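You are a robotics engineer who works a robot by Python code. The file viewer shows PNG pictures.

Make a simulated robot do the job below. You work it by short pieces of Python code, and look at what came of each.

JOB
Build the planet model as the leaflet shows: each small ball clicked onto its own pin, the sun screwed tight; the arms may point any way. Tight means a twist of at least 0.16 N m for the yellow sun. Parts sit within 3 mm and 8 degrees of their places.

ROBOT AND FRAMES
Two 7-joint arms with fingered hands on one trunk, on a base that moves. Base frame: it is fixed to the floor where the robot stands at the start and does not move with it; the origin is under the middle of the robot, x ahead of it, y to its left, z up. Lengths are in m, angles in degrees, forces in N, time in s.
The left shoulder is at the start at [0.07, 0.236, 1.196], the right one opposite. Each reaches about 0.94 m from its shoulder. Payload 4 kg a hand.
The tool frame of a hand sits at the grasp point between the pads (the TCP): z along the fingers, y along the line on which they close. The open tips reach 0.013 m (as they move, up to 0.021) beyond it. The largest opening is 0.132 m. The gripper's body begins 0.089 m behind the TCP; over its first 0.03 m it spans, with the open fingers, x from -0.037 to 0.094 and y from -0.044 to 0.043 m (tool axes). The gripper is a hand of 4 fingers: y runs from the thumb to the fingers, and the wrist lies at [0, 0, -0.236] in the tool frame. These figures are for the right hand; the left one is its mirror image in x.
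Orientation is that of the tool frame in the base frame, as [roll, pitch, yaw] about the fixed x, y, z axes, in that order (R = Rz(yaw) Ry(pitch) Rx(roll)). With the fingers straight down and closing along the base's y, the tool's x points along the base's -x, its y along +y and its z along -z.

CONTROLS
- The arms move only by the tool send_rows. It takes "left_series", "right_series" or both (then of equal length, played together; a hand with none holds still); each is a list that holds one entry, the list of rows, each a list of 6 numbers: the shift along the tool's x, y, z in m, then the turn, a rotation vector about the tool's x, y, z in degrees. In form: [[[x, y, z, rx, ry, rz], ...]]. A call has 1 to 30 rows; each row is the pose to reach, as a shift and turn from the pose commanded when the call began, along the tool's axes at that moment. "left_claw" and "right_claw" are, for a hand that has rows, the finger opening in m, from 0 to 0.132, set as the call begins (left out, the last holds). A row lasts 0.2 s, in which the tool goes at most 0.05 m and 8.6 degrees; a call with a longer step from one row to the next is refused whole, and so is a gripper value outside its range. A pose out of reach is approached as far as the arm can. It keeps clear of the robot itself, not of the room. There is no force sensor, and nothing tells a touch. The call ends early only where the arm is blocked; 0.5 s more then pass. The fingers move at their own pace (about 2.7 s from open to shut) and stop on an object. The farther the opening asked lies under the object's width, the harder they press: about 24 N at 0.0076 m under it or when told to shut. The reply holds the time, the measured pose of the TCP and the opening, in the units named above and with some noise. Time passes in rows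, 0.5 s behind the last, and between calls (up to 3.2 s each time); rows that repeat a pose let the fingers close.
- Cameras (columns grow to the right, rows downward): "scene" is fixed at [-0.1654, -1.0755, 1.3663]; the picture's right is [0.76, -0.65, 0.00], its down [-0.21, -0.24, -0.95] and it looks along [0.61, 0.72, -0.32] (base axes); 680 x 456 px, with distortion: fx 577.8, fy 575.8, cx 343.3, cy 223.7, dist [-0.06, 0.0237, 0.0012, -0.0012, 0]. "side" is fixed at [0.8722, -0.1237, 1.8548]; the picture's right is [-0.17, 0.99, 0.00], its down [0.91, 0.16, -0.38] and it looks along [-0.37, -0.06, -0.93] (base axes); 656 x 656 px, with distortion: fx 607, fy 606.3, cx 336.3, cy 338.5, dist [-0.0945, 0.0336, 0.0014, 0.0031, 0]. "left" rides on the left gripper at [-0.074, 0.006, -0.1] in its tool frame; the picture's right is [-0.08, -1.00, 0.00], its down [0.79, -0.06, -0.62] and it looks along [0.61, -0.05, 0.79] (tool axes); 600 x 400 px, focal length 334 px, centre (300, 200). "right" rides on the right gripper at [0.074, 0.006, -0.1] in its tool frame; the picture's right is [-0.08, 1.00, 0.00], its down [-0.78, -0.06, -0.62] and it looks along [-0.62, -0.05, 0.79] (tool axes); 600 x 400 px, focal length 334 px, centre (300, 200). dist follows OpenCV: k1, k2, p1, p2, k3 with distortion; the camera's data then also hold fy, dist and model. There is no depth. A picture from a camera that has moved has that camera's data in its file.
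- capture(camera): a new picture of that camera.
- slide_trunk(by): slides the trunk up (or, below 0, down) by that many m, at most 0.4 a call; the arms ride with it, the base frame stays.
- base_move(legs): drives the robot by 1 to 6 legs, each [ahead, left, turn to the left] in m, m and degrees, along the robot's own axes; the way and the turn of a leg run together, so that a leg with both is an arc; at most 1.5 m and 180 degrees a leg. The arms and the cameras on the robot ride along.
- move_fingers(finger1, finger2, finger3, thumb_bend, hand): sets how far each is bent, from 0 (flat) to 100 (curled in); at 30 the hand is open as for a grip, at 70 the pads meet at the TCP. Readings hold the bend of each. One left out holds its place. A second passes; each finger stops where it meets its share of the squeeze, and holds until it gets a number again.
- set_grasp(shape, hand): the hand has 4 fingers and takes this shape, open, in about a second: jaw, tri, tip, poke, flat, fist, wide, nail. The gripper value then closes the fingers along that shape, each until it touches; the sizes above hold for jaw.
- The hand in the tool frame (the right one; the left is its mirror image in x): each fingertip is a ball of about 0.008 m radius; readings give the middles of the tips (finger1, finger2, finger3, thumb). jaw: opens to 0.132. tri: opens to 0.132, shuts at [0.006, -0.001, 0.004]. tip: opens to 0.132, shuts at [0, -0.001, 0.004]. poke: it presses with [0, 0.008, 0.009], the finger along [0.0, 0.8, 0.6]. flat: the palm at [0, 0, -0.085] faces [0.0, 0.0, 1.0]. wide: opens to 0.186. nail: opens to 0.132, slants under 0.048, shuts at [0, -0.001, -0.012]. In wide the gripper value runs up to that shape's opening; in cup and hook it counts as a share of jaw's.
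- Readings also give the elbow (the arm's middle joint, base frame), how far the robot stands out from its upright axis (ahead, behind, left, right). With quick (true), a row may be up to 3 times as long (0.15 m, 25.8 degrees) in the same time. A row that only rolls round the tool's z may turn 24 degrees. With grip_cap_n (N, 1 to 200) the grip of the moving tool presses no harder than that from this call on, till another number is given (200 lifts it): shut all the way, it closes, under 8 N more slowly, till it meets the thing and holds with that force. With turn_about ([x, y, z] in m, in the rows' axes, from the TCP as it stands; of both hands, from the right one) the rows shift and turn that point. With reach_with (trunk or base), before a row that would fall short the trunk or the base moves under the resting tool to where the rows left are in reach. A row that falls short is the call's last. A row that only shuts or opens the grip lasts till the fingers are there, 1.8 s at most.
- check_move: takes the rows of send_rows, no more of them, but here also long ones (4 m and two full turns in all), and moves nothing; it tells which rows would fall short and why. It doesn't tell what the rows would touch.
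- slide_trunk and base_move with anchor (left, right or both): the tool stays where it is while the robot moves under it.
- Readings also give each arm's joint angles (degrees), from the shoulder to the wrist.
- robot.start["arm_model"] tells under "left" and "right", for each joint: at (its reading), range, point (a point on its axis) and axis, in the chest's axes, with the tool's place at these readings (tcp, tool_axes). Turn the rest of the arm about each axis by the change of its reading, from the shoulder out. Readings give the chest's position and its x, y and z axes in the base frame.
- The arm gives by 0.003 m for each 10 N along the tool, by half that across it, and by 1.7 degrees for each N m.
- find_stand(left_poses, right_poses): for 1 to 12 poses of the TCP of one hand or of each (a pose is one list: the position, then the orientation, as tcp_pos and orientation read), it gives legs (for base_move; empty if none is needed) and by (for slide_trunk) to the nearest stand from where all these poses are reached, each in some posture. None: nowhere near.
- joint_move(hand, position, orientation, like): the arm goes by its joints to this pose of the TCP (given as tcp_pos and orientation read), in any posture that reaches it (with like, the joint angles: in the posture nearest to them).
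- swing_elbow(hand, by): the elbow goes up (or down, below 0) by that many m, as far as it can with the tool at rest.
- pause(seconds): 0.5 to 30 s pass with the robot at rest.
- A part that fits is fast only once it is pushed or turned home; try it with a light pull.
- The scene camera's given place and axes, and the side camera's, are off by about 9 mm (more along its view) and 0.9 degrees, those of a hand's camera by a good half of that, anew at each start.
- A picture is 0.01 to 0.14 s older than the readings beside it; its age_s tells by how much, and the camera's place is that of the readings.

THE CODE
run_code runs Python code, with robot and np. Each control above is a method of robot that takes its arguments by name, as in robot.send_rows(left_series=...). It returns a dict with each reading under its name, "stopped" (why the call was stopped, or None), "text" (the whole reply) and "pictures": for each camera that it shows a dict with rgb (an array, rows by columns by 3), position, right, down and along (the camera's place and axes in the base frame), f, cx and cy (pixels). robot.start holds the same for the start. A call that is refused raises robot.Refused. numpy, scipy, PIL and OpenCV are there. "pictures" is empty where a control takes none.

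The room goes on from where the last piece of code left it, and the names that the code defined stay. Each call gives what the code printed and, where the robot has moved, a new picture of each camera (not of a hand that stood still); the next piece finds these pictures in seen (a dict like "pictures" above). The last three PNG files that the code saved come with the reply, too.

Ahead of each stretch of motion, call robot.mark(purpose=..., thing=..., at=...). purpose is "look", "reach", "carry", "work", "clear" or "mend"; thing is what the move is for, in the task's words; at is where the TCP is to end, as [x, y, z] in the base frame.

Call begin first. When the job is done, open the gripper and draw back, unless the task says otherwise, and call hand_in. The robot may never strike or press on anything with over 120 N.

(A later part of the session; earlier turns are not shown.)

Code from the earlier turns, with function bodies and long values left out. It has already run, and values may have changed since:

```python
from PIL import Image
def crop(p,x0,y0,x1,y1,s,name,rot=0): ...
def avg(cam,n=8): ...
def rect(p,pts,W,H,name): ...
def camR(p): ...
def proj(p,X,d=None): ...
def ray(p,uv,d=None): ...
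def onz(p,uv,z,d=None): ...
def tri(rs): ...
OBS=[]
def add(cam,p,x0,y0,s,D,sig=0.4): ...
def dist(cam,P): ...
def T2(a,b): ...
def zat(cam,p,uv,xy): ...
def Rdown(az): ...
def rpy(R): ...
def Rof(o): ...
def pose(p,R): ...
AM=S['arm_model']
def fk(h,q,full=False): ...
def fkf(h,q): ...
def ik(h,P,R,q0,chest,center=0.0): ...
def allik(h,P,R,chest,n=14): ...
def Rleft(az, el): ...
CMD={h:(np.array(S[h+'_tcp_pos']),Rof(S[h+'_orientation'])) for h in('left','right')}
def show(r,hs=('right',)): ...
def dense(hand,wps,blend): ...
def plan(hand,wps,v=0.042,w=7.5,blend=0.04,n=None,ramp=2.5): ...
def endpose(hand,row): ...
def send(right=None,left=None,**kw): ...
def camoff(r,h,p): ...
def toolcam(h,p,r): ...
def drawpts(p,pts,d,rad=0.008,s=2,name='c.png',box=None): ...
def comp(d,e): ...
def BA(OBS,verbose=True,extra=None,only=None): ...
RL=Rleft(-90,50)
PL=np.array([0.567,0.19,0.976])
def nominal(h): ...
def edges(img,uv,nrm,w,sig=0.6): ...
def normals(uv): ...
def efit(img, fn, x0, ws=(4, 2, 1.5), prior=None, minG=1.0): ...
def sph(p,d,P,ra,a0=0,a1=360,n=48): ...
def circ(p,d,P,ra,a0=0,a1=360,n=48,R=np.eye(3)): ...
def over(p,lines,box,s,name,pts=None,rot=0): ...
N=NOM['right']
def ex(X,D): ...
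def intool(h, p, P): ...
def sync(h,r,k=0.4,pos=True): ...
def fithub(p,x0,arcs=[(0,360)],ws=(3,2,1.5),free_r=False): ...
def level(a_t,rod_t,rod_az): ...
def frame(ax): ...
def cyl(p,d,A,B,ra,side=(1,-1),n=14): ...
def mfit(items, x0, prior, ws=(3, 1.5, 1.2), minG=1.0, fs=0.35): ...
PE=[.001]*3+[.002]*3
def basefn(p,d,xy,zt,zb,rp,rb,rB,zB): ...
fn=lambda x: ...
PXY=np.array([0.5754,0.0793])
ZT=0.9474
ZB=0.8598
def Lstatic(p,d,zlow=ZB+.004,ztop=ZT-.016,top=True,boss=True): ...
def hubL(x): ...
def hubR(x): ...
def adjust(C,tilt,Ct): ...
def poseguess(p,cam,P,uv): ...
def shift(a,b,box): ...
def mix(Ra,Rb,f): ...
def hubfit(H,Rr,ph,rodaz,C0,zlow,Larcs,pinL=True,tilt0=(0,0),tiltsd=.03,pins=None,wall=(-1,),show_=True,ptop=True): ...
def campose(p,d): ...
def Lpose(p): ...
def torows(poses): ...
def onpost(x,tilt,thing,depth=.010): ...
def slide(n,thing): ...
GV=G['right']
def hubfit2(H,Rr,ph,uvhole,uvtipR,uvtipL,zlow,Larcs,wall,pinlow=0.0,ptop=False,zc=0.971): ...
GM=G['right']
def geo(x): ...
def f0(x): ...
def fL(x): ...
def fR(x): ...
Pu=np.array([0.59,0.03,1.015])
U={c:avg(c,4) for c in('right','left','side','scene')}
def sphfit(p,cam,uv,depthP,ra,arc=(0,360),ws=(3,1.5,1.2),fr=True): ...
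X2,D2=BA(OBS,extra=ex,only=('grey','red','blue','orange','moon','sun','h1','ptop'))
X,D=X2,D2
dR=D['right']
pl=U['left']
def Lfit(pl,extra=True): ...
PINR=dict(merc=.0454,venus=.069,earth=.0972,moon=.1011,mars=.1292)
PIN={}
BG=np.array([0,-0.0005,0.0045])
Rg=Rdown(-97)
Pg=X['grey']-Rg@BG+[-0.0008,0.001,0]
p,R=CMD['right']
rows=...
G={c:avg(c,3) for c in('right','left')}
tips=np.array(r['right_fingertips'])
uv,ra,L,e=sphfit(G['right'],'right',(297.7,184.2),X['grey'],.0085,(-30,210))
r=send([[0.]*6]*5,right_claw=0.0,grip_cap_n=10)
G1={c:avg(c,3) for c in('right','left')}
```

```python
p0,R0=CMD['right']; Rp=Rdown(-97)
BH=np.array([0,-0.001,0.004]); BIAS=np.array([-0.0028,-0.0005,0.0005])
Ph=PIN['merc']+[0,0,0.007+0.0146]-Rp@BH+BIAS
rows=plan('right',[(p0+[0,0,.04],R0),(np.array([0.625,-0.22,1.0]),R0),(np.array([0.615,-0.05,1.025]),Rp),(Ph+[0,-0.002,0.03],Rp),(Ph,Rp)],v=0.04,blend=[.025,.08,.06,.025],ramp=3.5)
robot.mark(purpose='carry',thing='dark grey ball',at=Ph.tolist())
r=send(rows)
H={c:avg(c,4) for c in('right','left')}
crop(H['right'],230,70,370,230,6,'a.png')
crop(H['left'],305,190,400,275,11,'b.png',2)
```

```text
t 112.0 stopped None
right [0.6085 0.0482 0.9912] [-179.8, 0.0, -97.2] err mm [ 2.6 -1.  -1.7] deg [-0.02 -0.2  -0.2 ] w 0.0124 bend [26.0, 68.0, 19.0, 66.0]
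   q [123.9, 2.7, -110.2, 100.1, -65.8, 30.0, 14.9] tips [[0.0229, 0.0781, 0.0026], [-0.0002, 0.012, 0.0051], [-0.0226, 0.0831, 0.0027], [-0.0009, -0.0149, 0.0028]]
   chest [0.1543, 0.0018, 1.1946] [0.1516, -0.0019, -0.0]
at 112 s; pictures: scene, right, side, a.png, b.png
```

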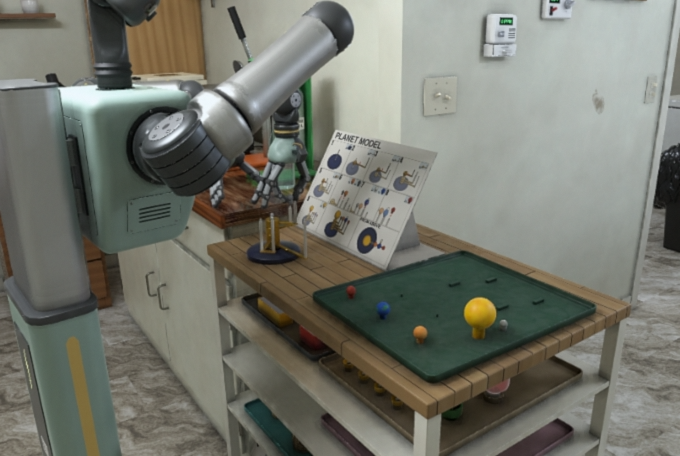

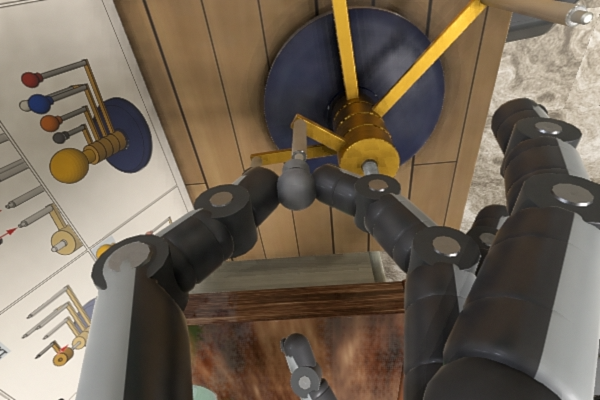

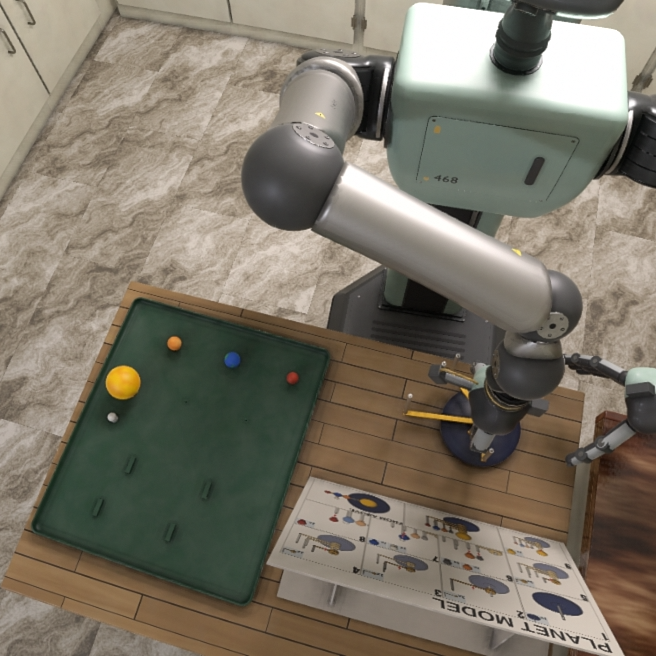

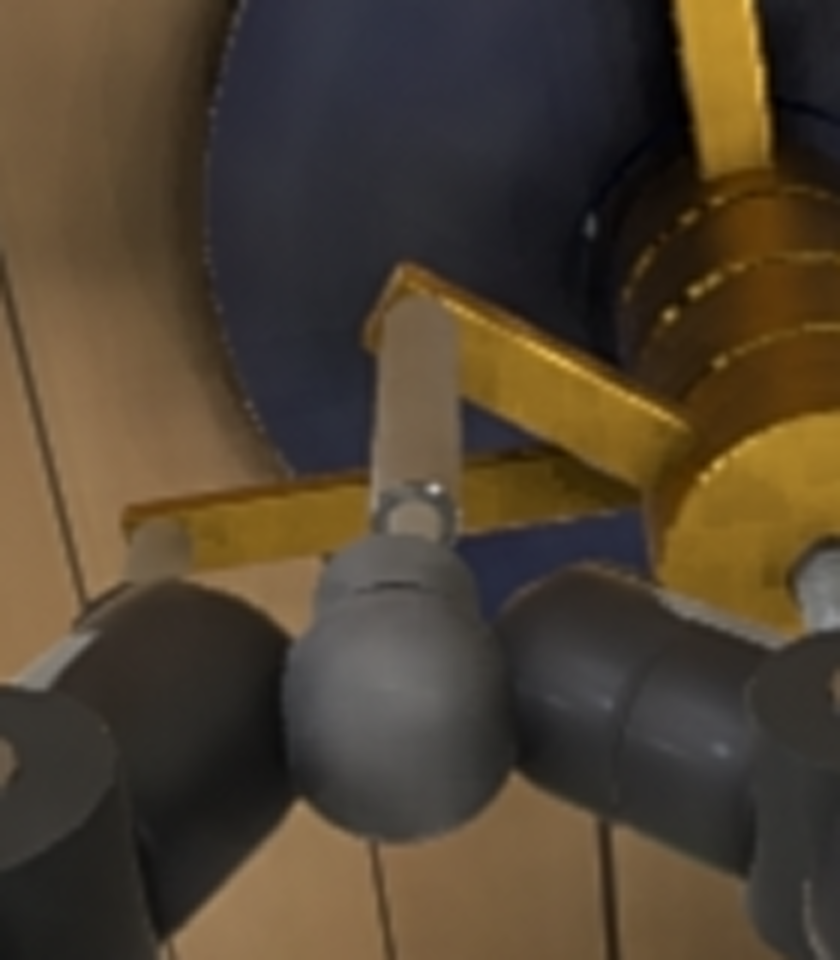

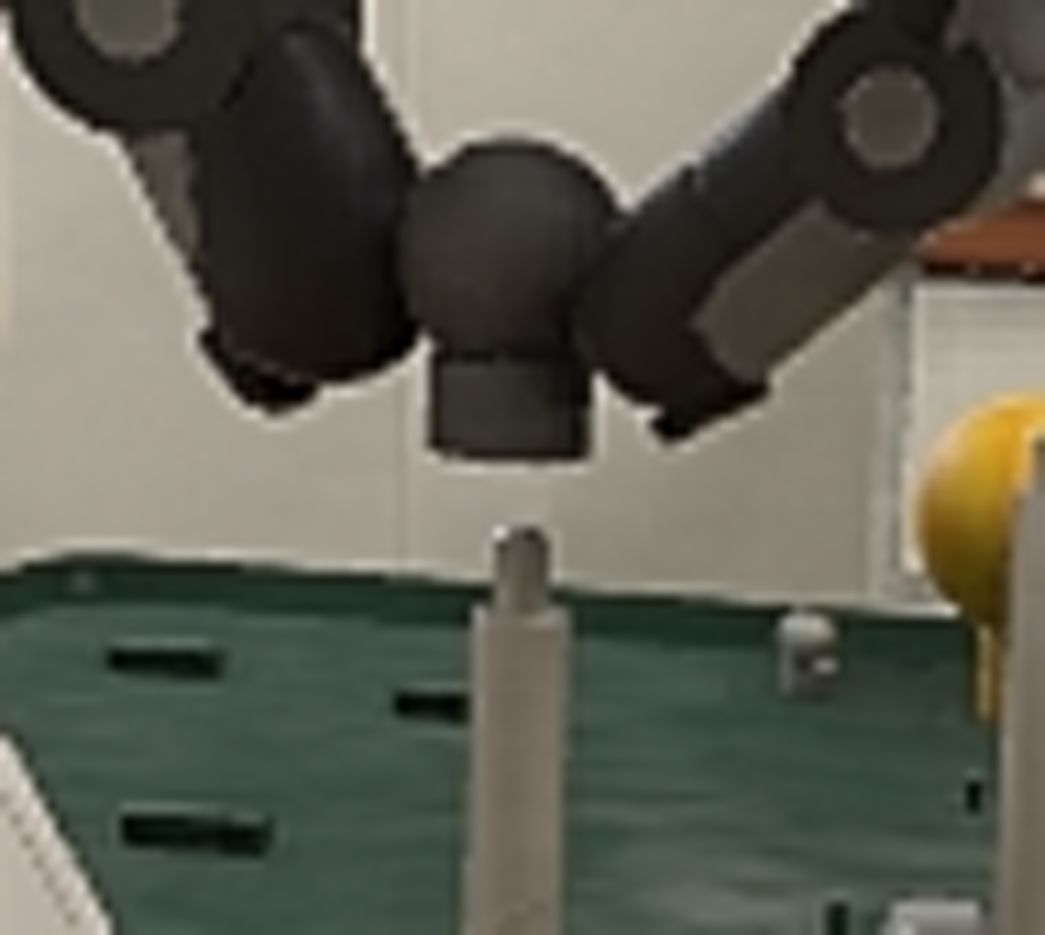

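```python
BR=dict(grey=.0085,orange=.0125,blue=.014,red=.01,moon=.0072)
def ballfit(H,ball,pin,uvR,uvL,hb=None,rn=.006,neckR=True,shR=True,pinlen=.02,rarc=(20,160),larc=(35,145),sides=(1,-1),stud=True):
    pL,pR=H['left'],H['right']; caz=np.degrees(np.arctan2(CMD['right'][1][1,0],CMD['right'][1][0,0])); rb=BR[ball]; hb=hb or rb+.0066
    eL=Lpose(pL); dL=D['left']+eL
    C0=tri([ray(pR,uvR,D['right']),ray(pL,uvL,dL)])
    def geo(x):
        F=frame([x[9],x[10],1]); return x[6:9],F,F[:,2],x[11:14],np.array([0,0,1.])
    def fL(x):
        C,F,a,T,z=geo(x); rb,hb,rn=x[14:17]
        L=[sph(pL,dL,C,rb,*larc,n=20)]+cyl(pL,dL,C-a*(hb-.0008),C-a*(hb-.0048),rn,n=6,side=sides)+[circ(pL,dL,C-a*hb,rn,30,150,12,F)]+cyl(pL,dL,T-z*.008,T-z*(.008+pinlen),.0035,n=14)
        if stud: L+=cyl(pL,dL,T-z*.0015,T-z*.005,.002,n=4)+[circ(pL,dL,T,.0014,-140,-40,5)]
        return L
    def fR(x):
        d=D['right']+x[:6]; C,F,a,T,z=geo(x); rb,hb,rn=x[14:17]
        L=[sph(pR,d,C,rb,*rarc,n=24)]+cyl(pR,d,T-z*.012,T-z*(.012+pinlen),.0035,n=10)
        if neckR: L+=[circ(pR,d,C-a*hb,rn,caz-75,caz+75,16,F)]
        if shR: L+=[circ(pR,d,T-z*.006,.0035,caz-80,caz+80,14)]
        return L
    x0=np.r_[np.zeros(6),C0,0,0,PIN[pin],rb,hb,rn]
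    pri=np.array(PE+[.002]*3+[.08]*2+[.001,.001,.0007]+[.0002,.0007,.0003])
    x,sd,E=mfit([(pL,fL),(pR,fR)],x0,pri,ws=(4,2,1.2,1.2))
    C,F,a,T,z=geo(x); Bm=C-a*x[15]
    print('ball',C,'pin',T,'socket off mm',np.round((Bm-T)*1000,2),'tilt',np.round(np.degrees(x[9:11]),1),'sd',np.round(np.degrees(sd[9:11]),1),'dims',x[14:17],'eR',np.round(x[:3]*1000,1))
    uL=proj(pL,T,dL)[0].astype(int); 
    a_=over(pL,fL(x),(uL[0]-35,uL[1]-35,uL[0]+35,uL[1]+55),10,None,E[0],2); b_=over(pR,fR(x),(245,95,355,245),6,None,E[1])
    Image.fromarray(np.hstack([a_,b_])).save('a.png')
    return dict(C=C,a=a,B=Bm,T=T,x=x)
bf=ballfit(H,'grey','merc',(296.5,189),(400-515/11,275-252/11),pinlen=.016)
```

```text
ball [0.6105 0.0497 0.9862] pin [0.6097 0.05   0.9666] socket off mm [ 1.14 -0.83  5.7 ] tilt [-1.3  2.2] sd [0.6 1.7] dims [0.0084 0.0139 0.0059] eR [-1.  -0.5  0.3]
at 112 s; pictures: a.png
```

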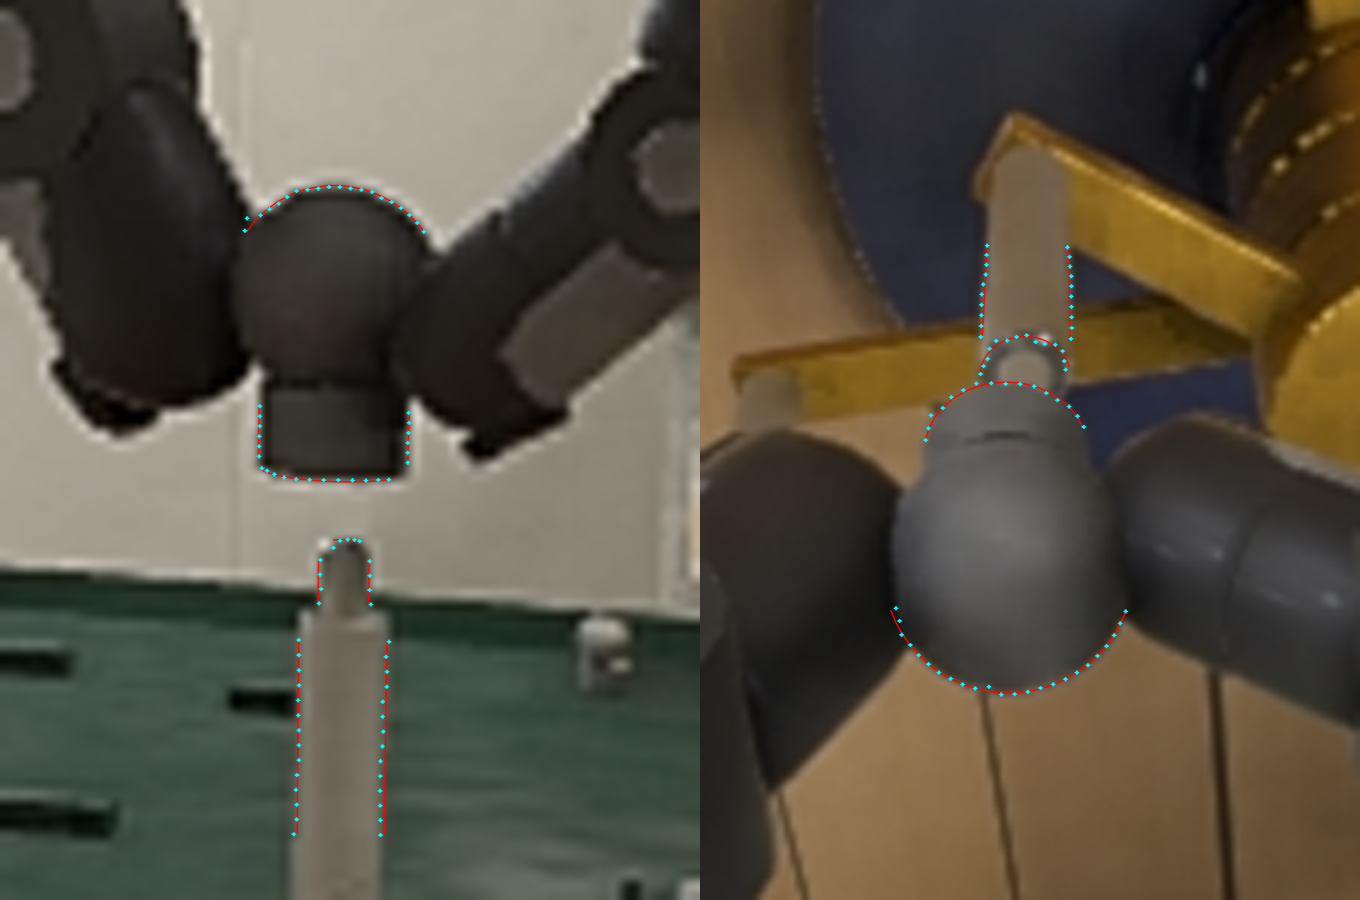

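```python
def onpin(bf,thing,depth=.006,ktilt=(1,.5),off=(0,0)):
    tilt=bf['a'][:2]*np.array(ktilt); gap=bf['B'][2]-bf['T'][2]
    Pn,Rn=adjust(bf['B'],tilt,bf['T']+np.r_[off,0]); p,R=CMD['right']
    poses=[(np.r_[(.3*p+.7*Pn)[:2],Pn[2]+gap*.7],mix(R,Rn,.7)),(Pn+[0,0,min(.002,gap*.4)],Rn),(Pn,Rn)]+[(Pn-[0,0,d],Rn) for d in np.linspace(0,depth,int(np.ceil(depth/.002))+1)[1:]]
    robot.mark(purpose='carry',thing=thing,at=poses[-1][0].tolist())
    return send(torows(poses))
def lview(Hs,T,name='b.png',s=9):
    ims=[]
    for q in Hs:
        uL=proj(q['left'],T,D['left']+Lpose(q['left']))[0].astype(int) if not ims else uL
        ims.append(over(q['left'],[],(uL[0]-35,uL[1]-35,uL[0]+35,uL[1]+50),s,None,rot=2))
    Image.fromarray(np.hstack(ims)).save(name)
r=onpin(bf,'dark grey ball')
H2={c:avg(c,4) for c in('right','left')}
lview([H,H2],bf['T'])
Image.fromarray(np.hstack([over(q['right'],[],(245,95,355,245),6,None) for q in(H,H2)])).save('a.png')
```

```text
t 113.5 stopped None
right [0.6077 0.0495 0.9792] [178.4, 0.7, -97.2] err mm [ 2.4 -0.1 -2.1] deg [-0.23  0.16 -0.19] w 0.0125 bend [26.0, 68.0, 19.0, 66.0]
   q [122.2, 3.3, -110.5, 99.9, -64.9, 29.7, 14.6] tips [[0.0229, 0.0781, 0.0026], [-0.0002, 0.012, 0.0051], [-0.0226, 0.0831, 0.0027], [-0.0009, -0.0149, 0.0028]]
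   chest [0.1544, 0.0018, 1.1946] [0.1516, -0.0019, -0.0]
at 114 s; pictures: scene, right, side, b.png, a.png
```

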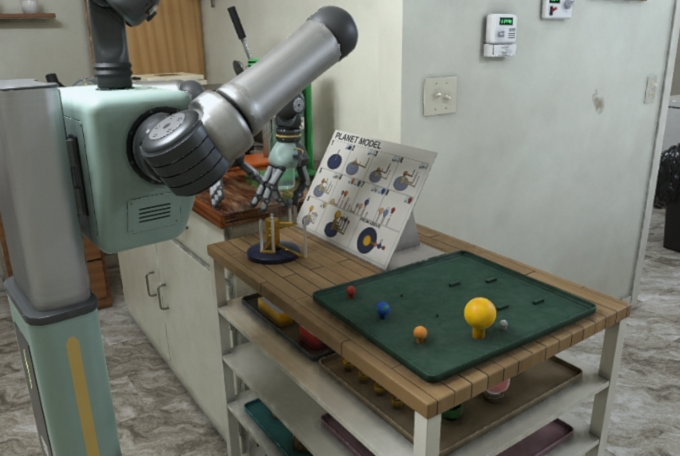

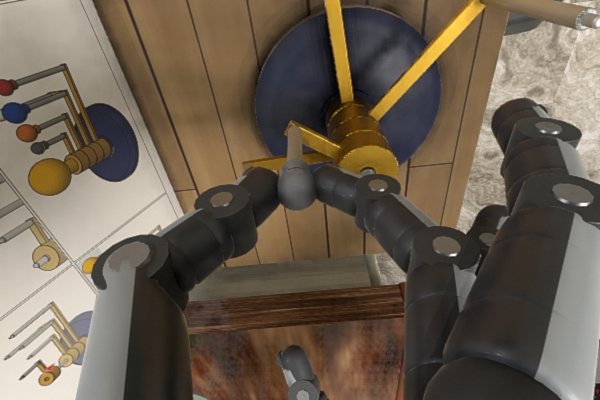

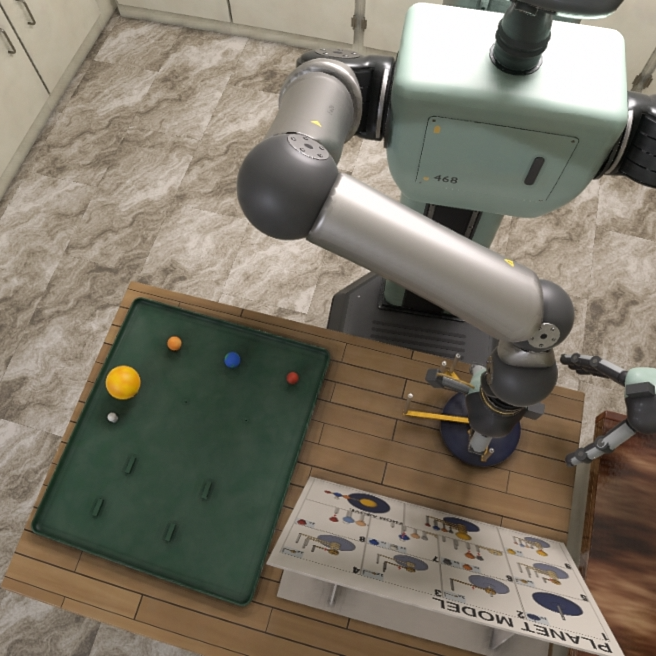

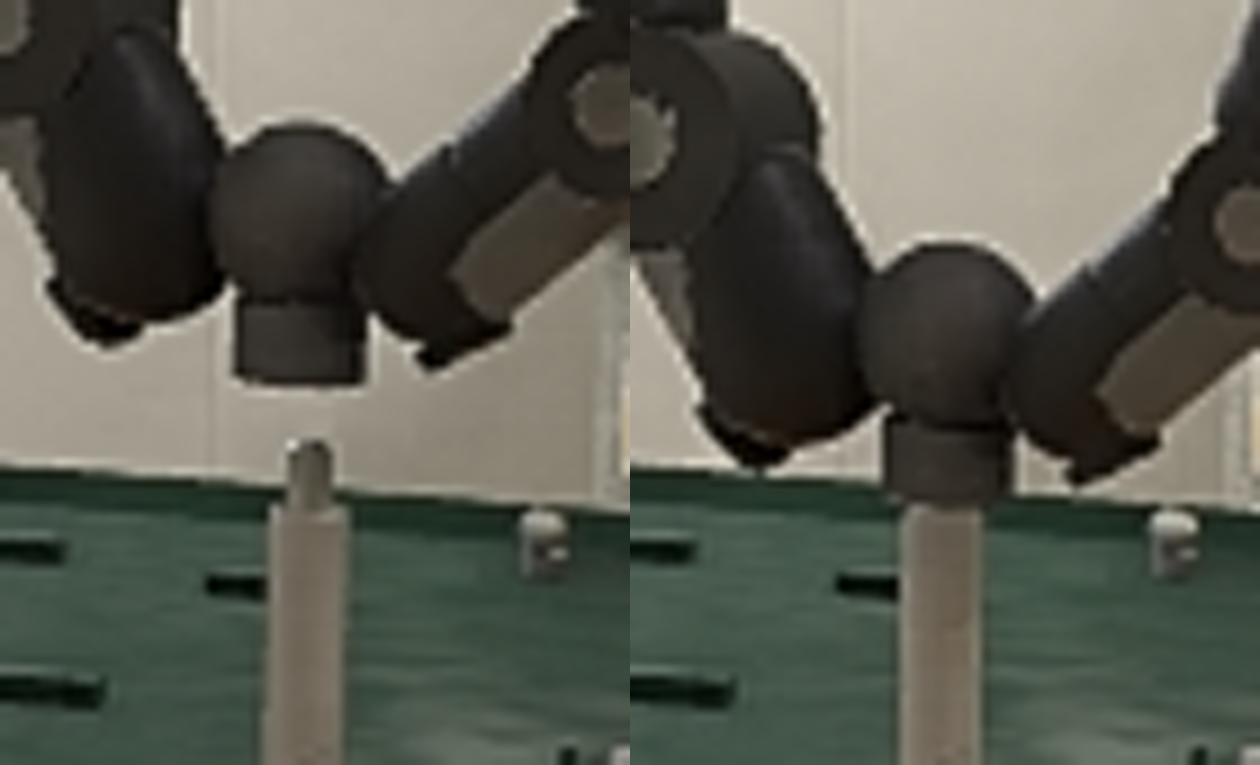

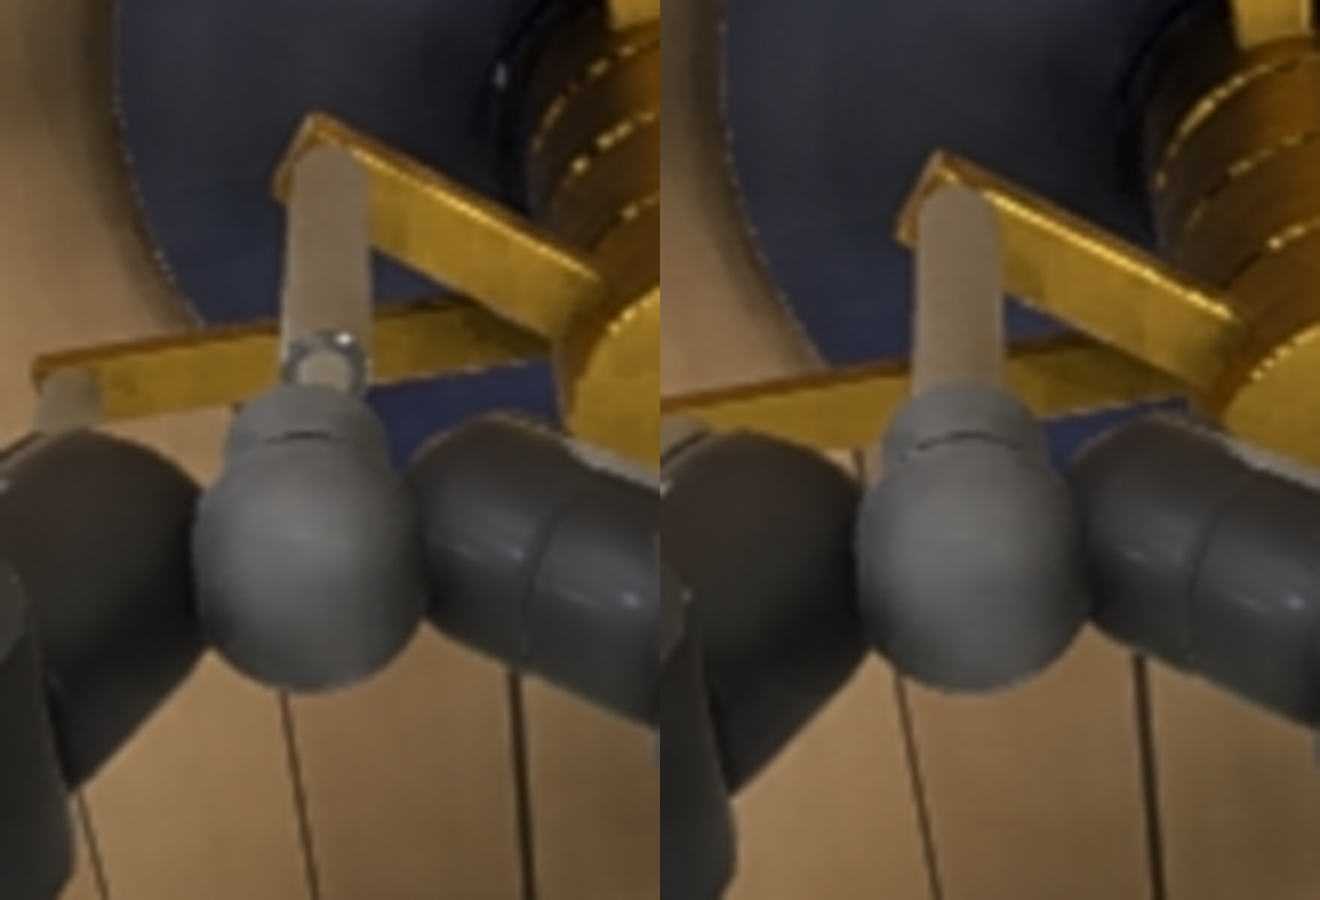

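```python
def vrows(ds):
    p,R=CMD['right']; return torows([(p+[0,0,d],R) for d in ds])
robot.mark(purpose='work',thing='dark grey ball',at=(CMD['right'][0]+[0,0,-.003]).tolist())
r=send(vrows([-.001,-.002,-.003]))
H3={c:avg(c,4) for c in('right','left')}
robot.mark(purpose='work',thing='dark grey ball',at=(CMD['right'][0]+[0,0,.0055]).tolist())
r=send(vrows([.003,.0055]))
H4={c:avg(c,4) for c in('right','left')}
lview([H2,H3,H4],bf['T'],s=8)
Image.fromarray(np.hstack([over(q['right'],[],(245,95,355,245),5,None) for q in(H2,H3,H4)])).save('a.png')
Image.fromarray(np.hstack([over(q['left'],[],(285,120,385,260),5,None,rot=2) for q in(H2,H3,H4)])).save('c.png')
```

```text
t 114.4 stopped None
right [0.6065 0.0489 0.9786] [178.5, 0.9, -97.3] err mm [ 1.2 -0.7  0.3] deg [-0.04  0.04 -0.29] w 0.0126 bend [26.0, 68.0, 19.0, 65.0]
   q [122.1, 3.5, -110.5, 100.1, -64.8, 29.4, 14.6] tips [[0.0229, 0.0781, 0.0026], [-0.0002, 0.012, 0.0051], [-0.0226, 0.0831, 0.0027], [-0.0009, -0.0149, 0.0028]]
   chest [0.1543, 0.0016, 1.1947] [0.1517, -0.0019, -0.0]
t 115.1 stopped None
right [0.6052 0.0499 0.9823] [178.3, 0.7, -97.1] err mm [-0.1  0.3 -1.5] deg [-0.21  0.26 -0.08] w 0.0125 bend [26.0, 68.0, 19.0, 65.0]
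   q [122.4, 3.4, -110.2, 100.0, -65.0, 29.9, 14.6] tips [[0.0229, 0.0781, 0.0026], [-0.0002, 0.012, 0.0051], [-0.0226, 0.0831, 0.0027], [-0.0009, -0.0149, 0.0028]]
   chest [0.1542, 0.002, 1.1945] [0.1516, -0.0019, -0.0]
at 115 s; pictures: scene, side, b.png, a.png, c.png
```

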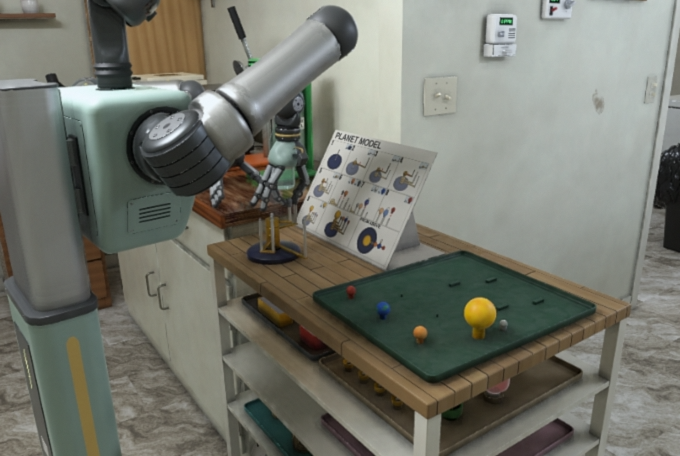

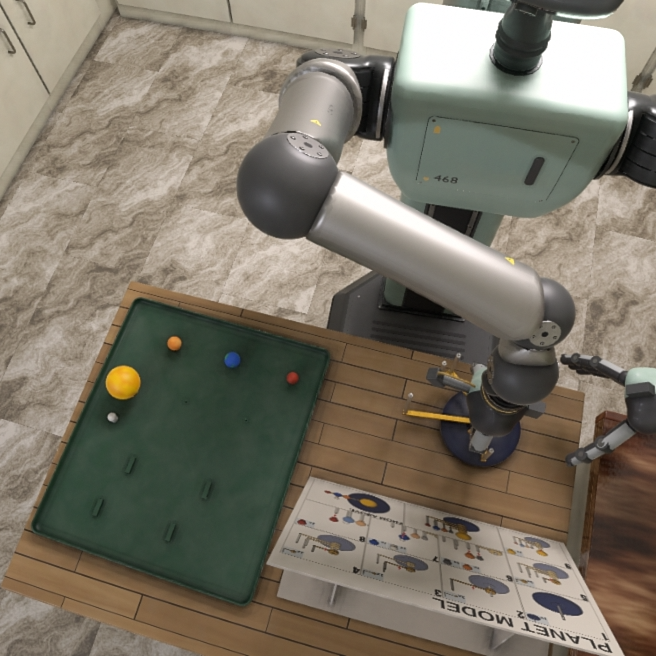

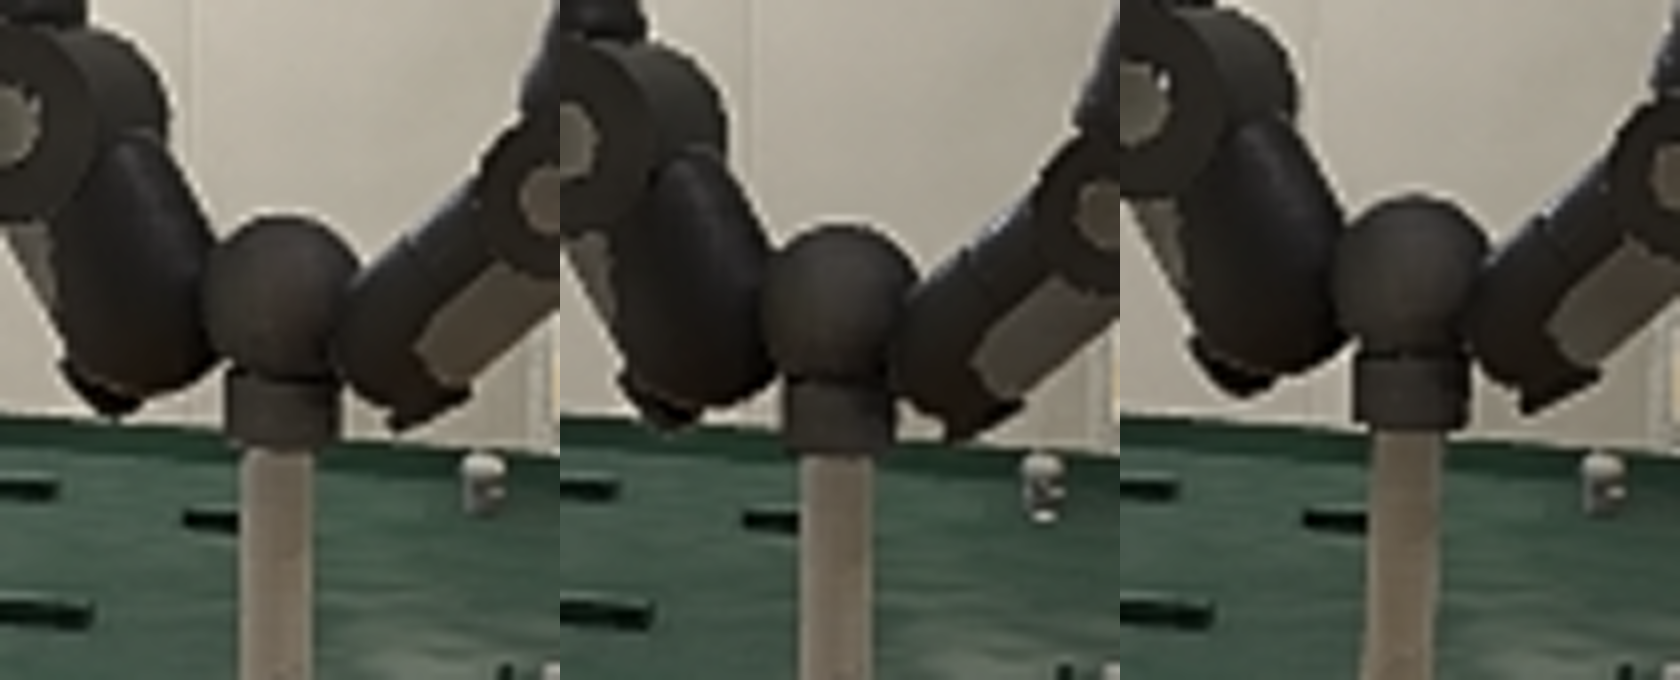

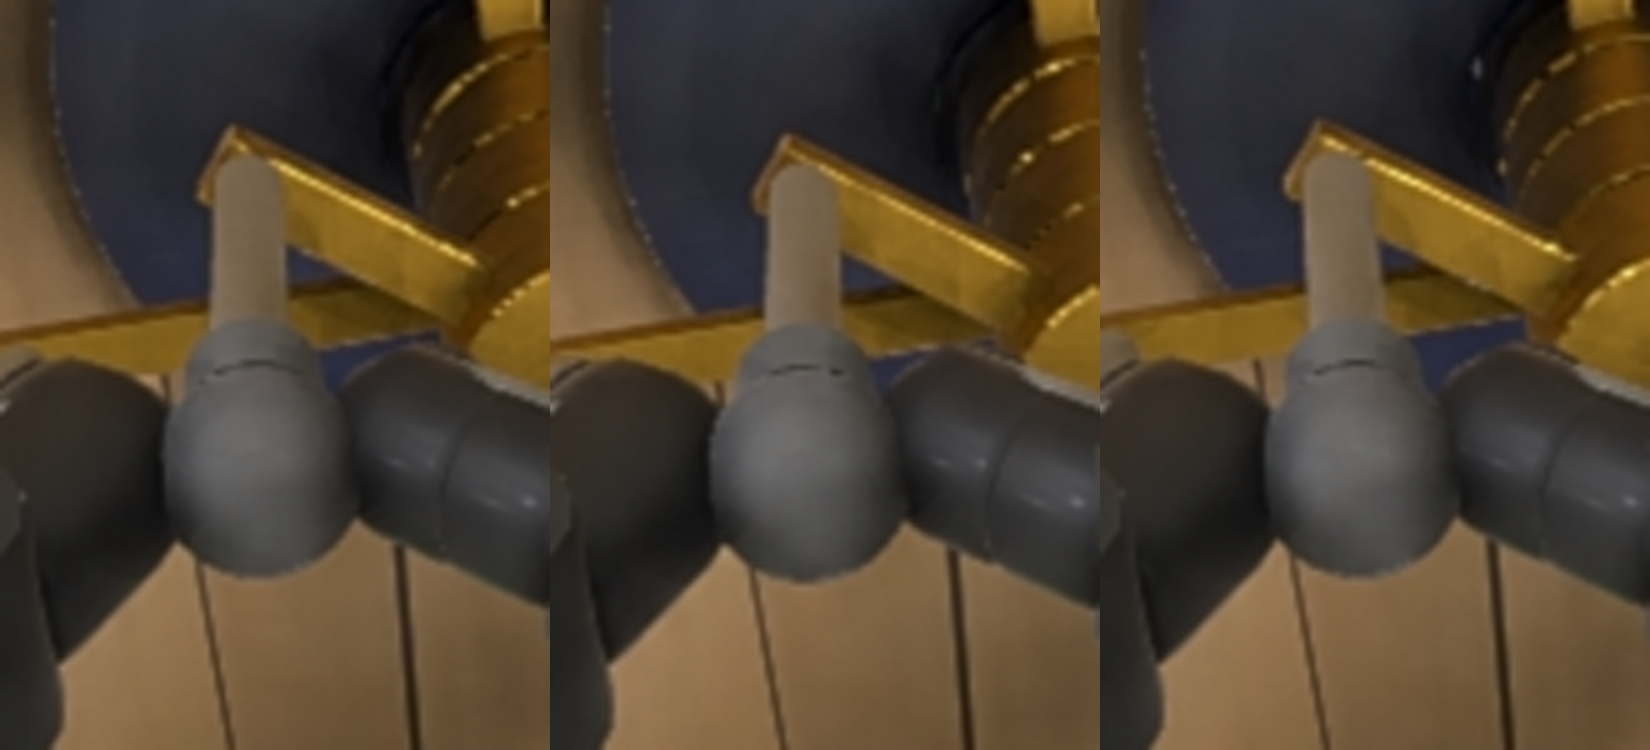

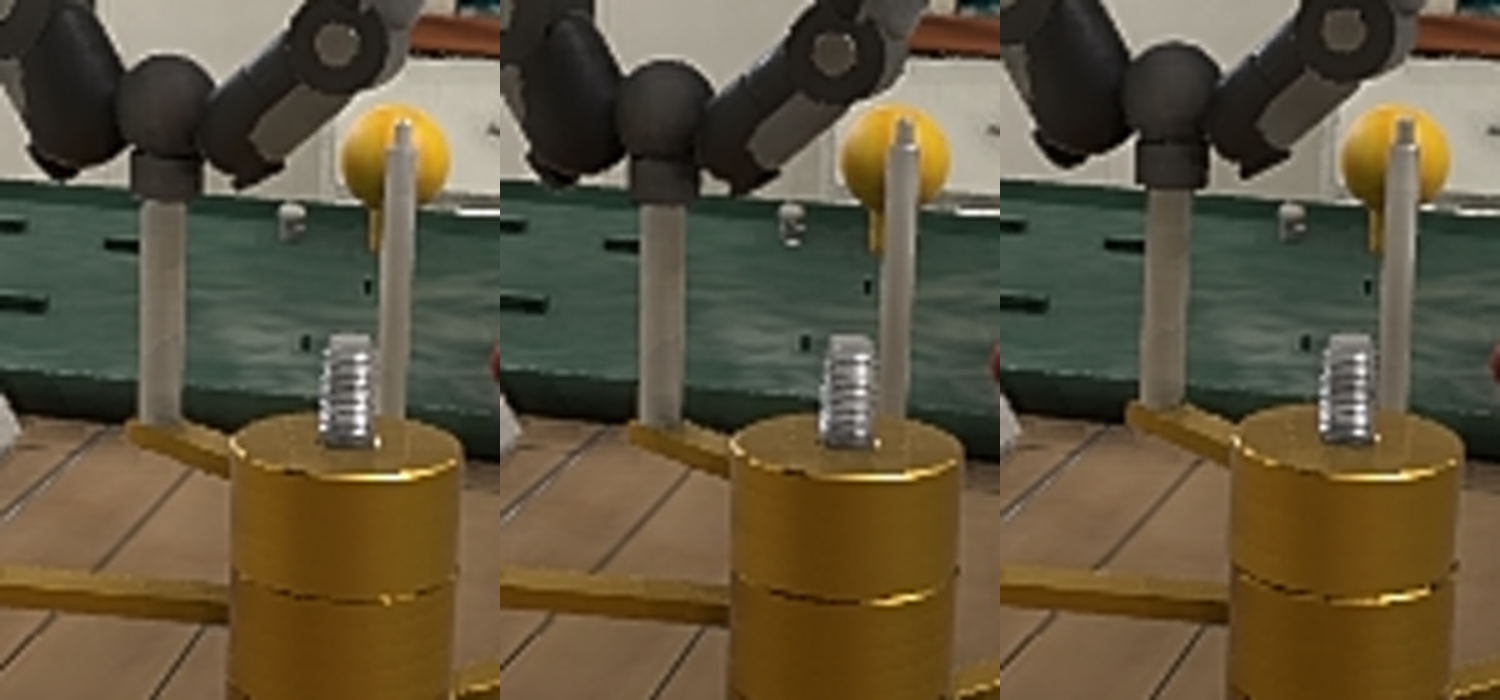

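```python
def letgo(thing,down,claw):
    p,R=CMD['right']; robot.mark(purpose='clear',thing=thing,at=(p+[0,0,.04]).tolist())
    return send(vrows([-down]*3),right_claw=claw)
def fetch(ball,thing,az,claw,bias=(-0.001,0.0003,0.001),via=None,zv=1.025):
    p,R=CMD['right']; Rg=Rdown(az); Pg=X[ball]-Rg@BG+bias
    up=np.r_[p[:2],zv]; mid=up+(np.r_[Pg[:2],zv]-up)*.4
    rows=plan('right',[(up,R),(mid,mix(R,Rg,.5)),(Pg+[0,0.004,.1],Rg),(Pg+[0,0,.04],Rg),(Pg,Rg)],v=0.043,w=8,blend=[.02,.08,.05,.02],ramp=3)
    t=robot.check_move(right_series=[rows])['text']; print(len(rows),t.split('\n')[0]); assert t.startswith('every')
    robot.mark(purpose='reach',thing=thing,at=Pg.tolist())
    r=send(rows,right_claw=claw)
    G={c:avg(c,3) for c in('right','left')}
    uv,ra,L,e=sphfit(G['right'],'right',(298,187),X[ball],BR[ball],(-30,210),ws=(7,3,1.5,1.2)); print('ball px',uv,'r',ra)
    over(G['right'],L+[np.array([[235.7,191.5],[356,183.5]])],(180,100,420,260),5,'a.png',e)
    return G,uv
r=letgo('dark grey ball',.0025,.034)
G,uv=fetch('orange','orange ball',-97,.040)
crop(G['left'],205,110,425,270,6,'b.png',2)
```

```text
t 116.2 stopped None
right [0.606  0.0497 0.9799] [178.3, 0.7, -97.2] err mm [ 0.7  0.1 -1.4] deg [-0.21  0.26 -0.18] w 0.0281 bend [17.0, 62.0, 14.0, 61.0]
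   q [122.2, 3.5, -110.3, 100.2, -64.9, 29.6, 14.6] tips [[0.0221, 0.0876, -0.002], [0.0, 0.0212, 0.0046], [-0.0233, 0.0901, -0.0012], [0.0005, -0.0245, 0.0031]]
   chest [0.1543, 0.0018, 1.1946] [0.1516, -0.0019, -0.0]
19 right hand would fall short: row 14, 15, 16, 17, 18, 19 (row 14: joint 3, 5 at its end (1 is at the shoulder); short by 0.029 m and 0.0 degrees; another posture of the arm reaches the last pose; with reach_with the robot looks for a place from which the rows are in reach)
Traceback (most recent call last):
  File "code64", line 17, in <module>
    G,uv=fetch('orange','orange ball',-97,.040)
         ~~~~~^^^^^^^^^^^^^^^^^^^^^^^^^^^^^^^^^
  File "code64", line 9, in fetch
    t=robot.check_move(right_series=[rows])['text']; print(len(rows),t.split('\n')[0]); assert t.startswith('every')
                                                                                               ~~~~~~~~~~~~^^^^^^^^^
AssertionError
at 116 s; pictures: scene, right, side
```

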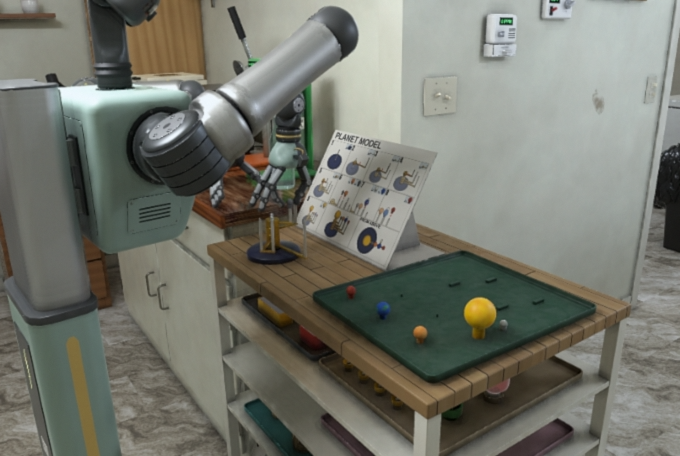

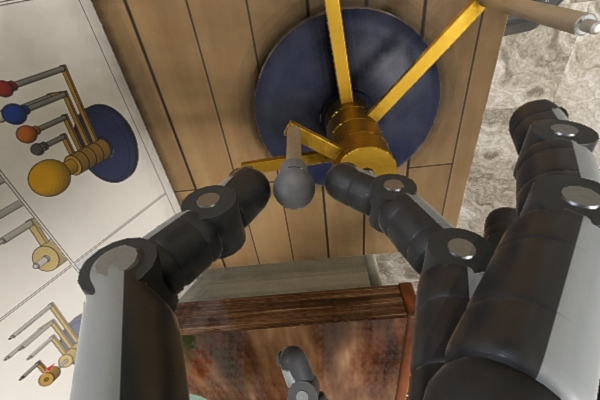

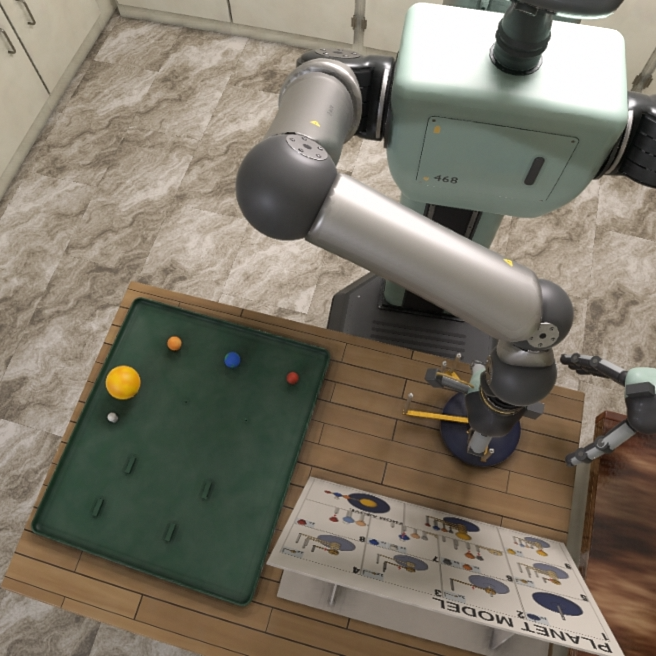

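```python
lo,hi=np.array(AM['right']['range']).T
TG=dict(orange=(X['orange']+[0,0,.005],-97),orangeUp=(X['orange']+[0,0,.12],-97),blue=(X['blue']+[0,0,.005],-97),blueUp=(X['blue']+[0,0,.14],-97),red=(X['red']+[0,0,.005],-97),redUp=(X['red']+[0,0,.15],-97),moon=(X['moon']+[0,0,.005],-16),moonUp=(X['moon']+[0,0,.12],-16),sun=(X['sun']+[0,0,.01],-97),sunUp=(X['sun']+[0,0,.14],-97),venus=(PIN['venus']+[0,0,.03],-97),earth=(PIN['earth']+[0,0,.03],-60),earthUp=(PIN['earth']+[0,0,.07],-60),mars=(PIN['mars']+[0,0,.06],-97),post=(np.r_[PXY,1.05],-97))
qn=np.array([115,35,-125,105,-68,15,-10.])
def ikm(h,P,R,q0,chest):
    q,e=ik(h,P,R,q0,chest,6.0); l,u=np.array(AM[h]['range']).T; return q,e,np.minimum(q-l,u-q)[:6].min()
for cx,cz in[(0.154,1.196),(0.154,1.27),(0.154,1.33),(0.154,1.39),(0.08,1.196),(0.04,1.196),(0.08,1.27)]:
    st=(np.array([cx,0,cz]),0); out=[]
    for k,(P,az) in TG.items():
        q,e,m=ikm('right',P,Rdown(az),qn,st); out.append(f"{k}:{m:.0f}"+('!' if e>1.5 else ''))
    ql,e,m=ikm('left',PL,RL,np.array([112,77,-108,128,-55,29,-29.]),st); ql2,e2,m2=ikm('left',[0.575,0.128,0.862],Rleft(-90,50),np.array([90,70,-95,125,-55,10,-29.]),st)
    print(cx,cz,' '.join(out),'| left',round(m),round(e,1),round(m2),round(e2,1))
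```

```text
0.154 1.196 orange:0! orangeUp:0! blue:7 blueUp:1 red:14 redUp:11 moon:10 moonUp:3 sun:3 sunUp:0! venus:19 earth:20 earthUp:22 mars:22 post:22 | left 18 0.0 22 0.0
0.154 1.27 orange:10 orangeUp:0! blue:12 blueUp:4 red:16 redUp:11 moon:17 moonUp:8 sun:10 sunUp:0 venus:19 earth:20 earthUp:20 mars:22 post:21 | left 20 0.0 29 0.0
0.154 1.33 orange:19 orangeUp:1 blue:18 blueUp:7 red:18 redUp:13 moon:23 moonUp:12 sun:16 sunUp:4 venus:19 earth:23 earthUp:21 mars:22 post:20 | left 25 0.0 37 0.0
0.154 1.39 orange:26 orangeUp:11 blue:23 blueUp:11 red:21 redUp:15 moon:29 moonUp:17 sun:21 sunUp:9 venus:18 earth:22 earthUp:23 mars:21 post:19 | left 31 0.0 40 0.0
0.08 1.196 orange:6 orangeUp:0 blue:11 blueUp:6 red:15 redUp:12 moon:14 moonUp:5 sun:8 sunUp:1 venus:13 earth:24 earthUp:23 mars:20 post:18 | left 26 0.0 32 0.0
0.04 1.196 orange:9 orangeUp:2 blue:12 blueUp:7 red:16 redUp:13 moon:9 moonUp:0! sun:9 sunUp:1 venus:7 earth:23 earthUp:22 mars:19 post:14 | left 26 0.0 32 0.0
0.08 1.27 orange:13 orangeUp:3 blue:15 blueUp:8 red:17 redUp:14 moon:20 moonUp:11 sun:13 sunUp:5 venus:14 earth:23 earthUp:24 mars:21 post:18 | left 29 0.0 35 0.0
at 116 s; pictures: none, as the robot has not moved
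```

```python
robot.mark(purpose='clear',thing='dark grey ball',at=(CMD['right'][0]+[0,0,.16]).tolist())
r=robot.slide_trunk(by=0.16,anchor='left')
CMD['right']=(CMD['right'][0]+[0,0,.16],CMD['right'][1]); show(r,('right','left'))
U={c:avg(c,4) for c in('right','left')}
pl=U['left']; print((Lpose(pl))*1000)
fn=lambda e:[circ(pl,D['left']+e,np.r_[PXY,.853],.0643,a0,a1,10) for a0,a1 in((-180,-120),(-60,0))]+[circ(pl,D['left']+e,np.r_[PXY,ZB],.0198,40,140,14)]+cyl(pl,D['left']+e,np.r_[PXY,.866],np.r_[PXY,.898],.017,side=(-1,),n=10)+cyl(pl,D['left']+e,np.r_[PXY,.894],np.r_[PXY,.928],.017,side=(1,),n=12)+[circ(pl,D['left']+e,np.r_[PXY,ZT],.003,-130,-50,8)]
over(pl,fn(np.zeros(6)),(205,20,445,280),5,'a.png',rot=2)
```

```text
t 119.2 stopped None
right [0.6072 0.0498 1.1396] [178.3, 0.7, -97.2] err mm [ 1.9  0.2 -1.7] deg [-0.21  0.26 -0.18] w 0.033 bend [1.0, 60.0, 2.0, 60.0]
   q [122.5, 3.4, -110.8, 100.2, -64.4, 29.8, 14.8] tips [[0.0226, 0.1022, -0.0123], [-0.0002, 0.0257, 0.0057], [-0.0228, 0.1013, -0.0102], [-0.0001, -0.0273, 0.0041]]
left [0.5628 0.1926 0.9783] [180.0, -40.1, -89.9] err mm [-0.8  0.2  0.2] deg [-0.1   0.06 -0.03] w 0.1318 bend [30.0, 30.0, 30.0, 30.0]
   q [94.3, 71.2, -121.2, 119.5, -36.6, 16.5, -43.3] tips [[-0.0237, 0.0738, 0.0053], [0.0002, 0.0743, 0.0055], [0.0232, 0.0743, 0.005], [0.0001, -0.077, 0.0038]]
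   chest [0.1556, 0.003, 1.3539] [0.1516, -0.0019, -0.0]
[ 0.7011 -1.2758 -0.6373  1.0689  0.3754 -0.7892]
at 119 s; pictures: scene, right, side, a.png
```

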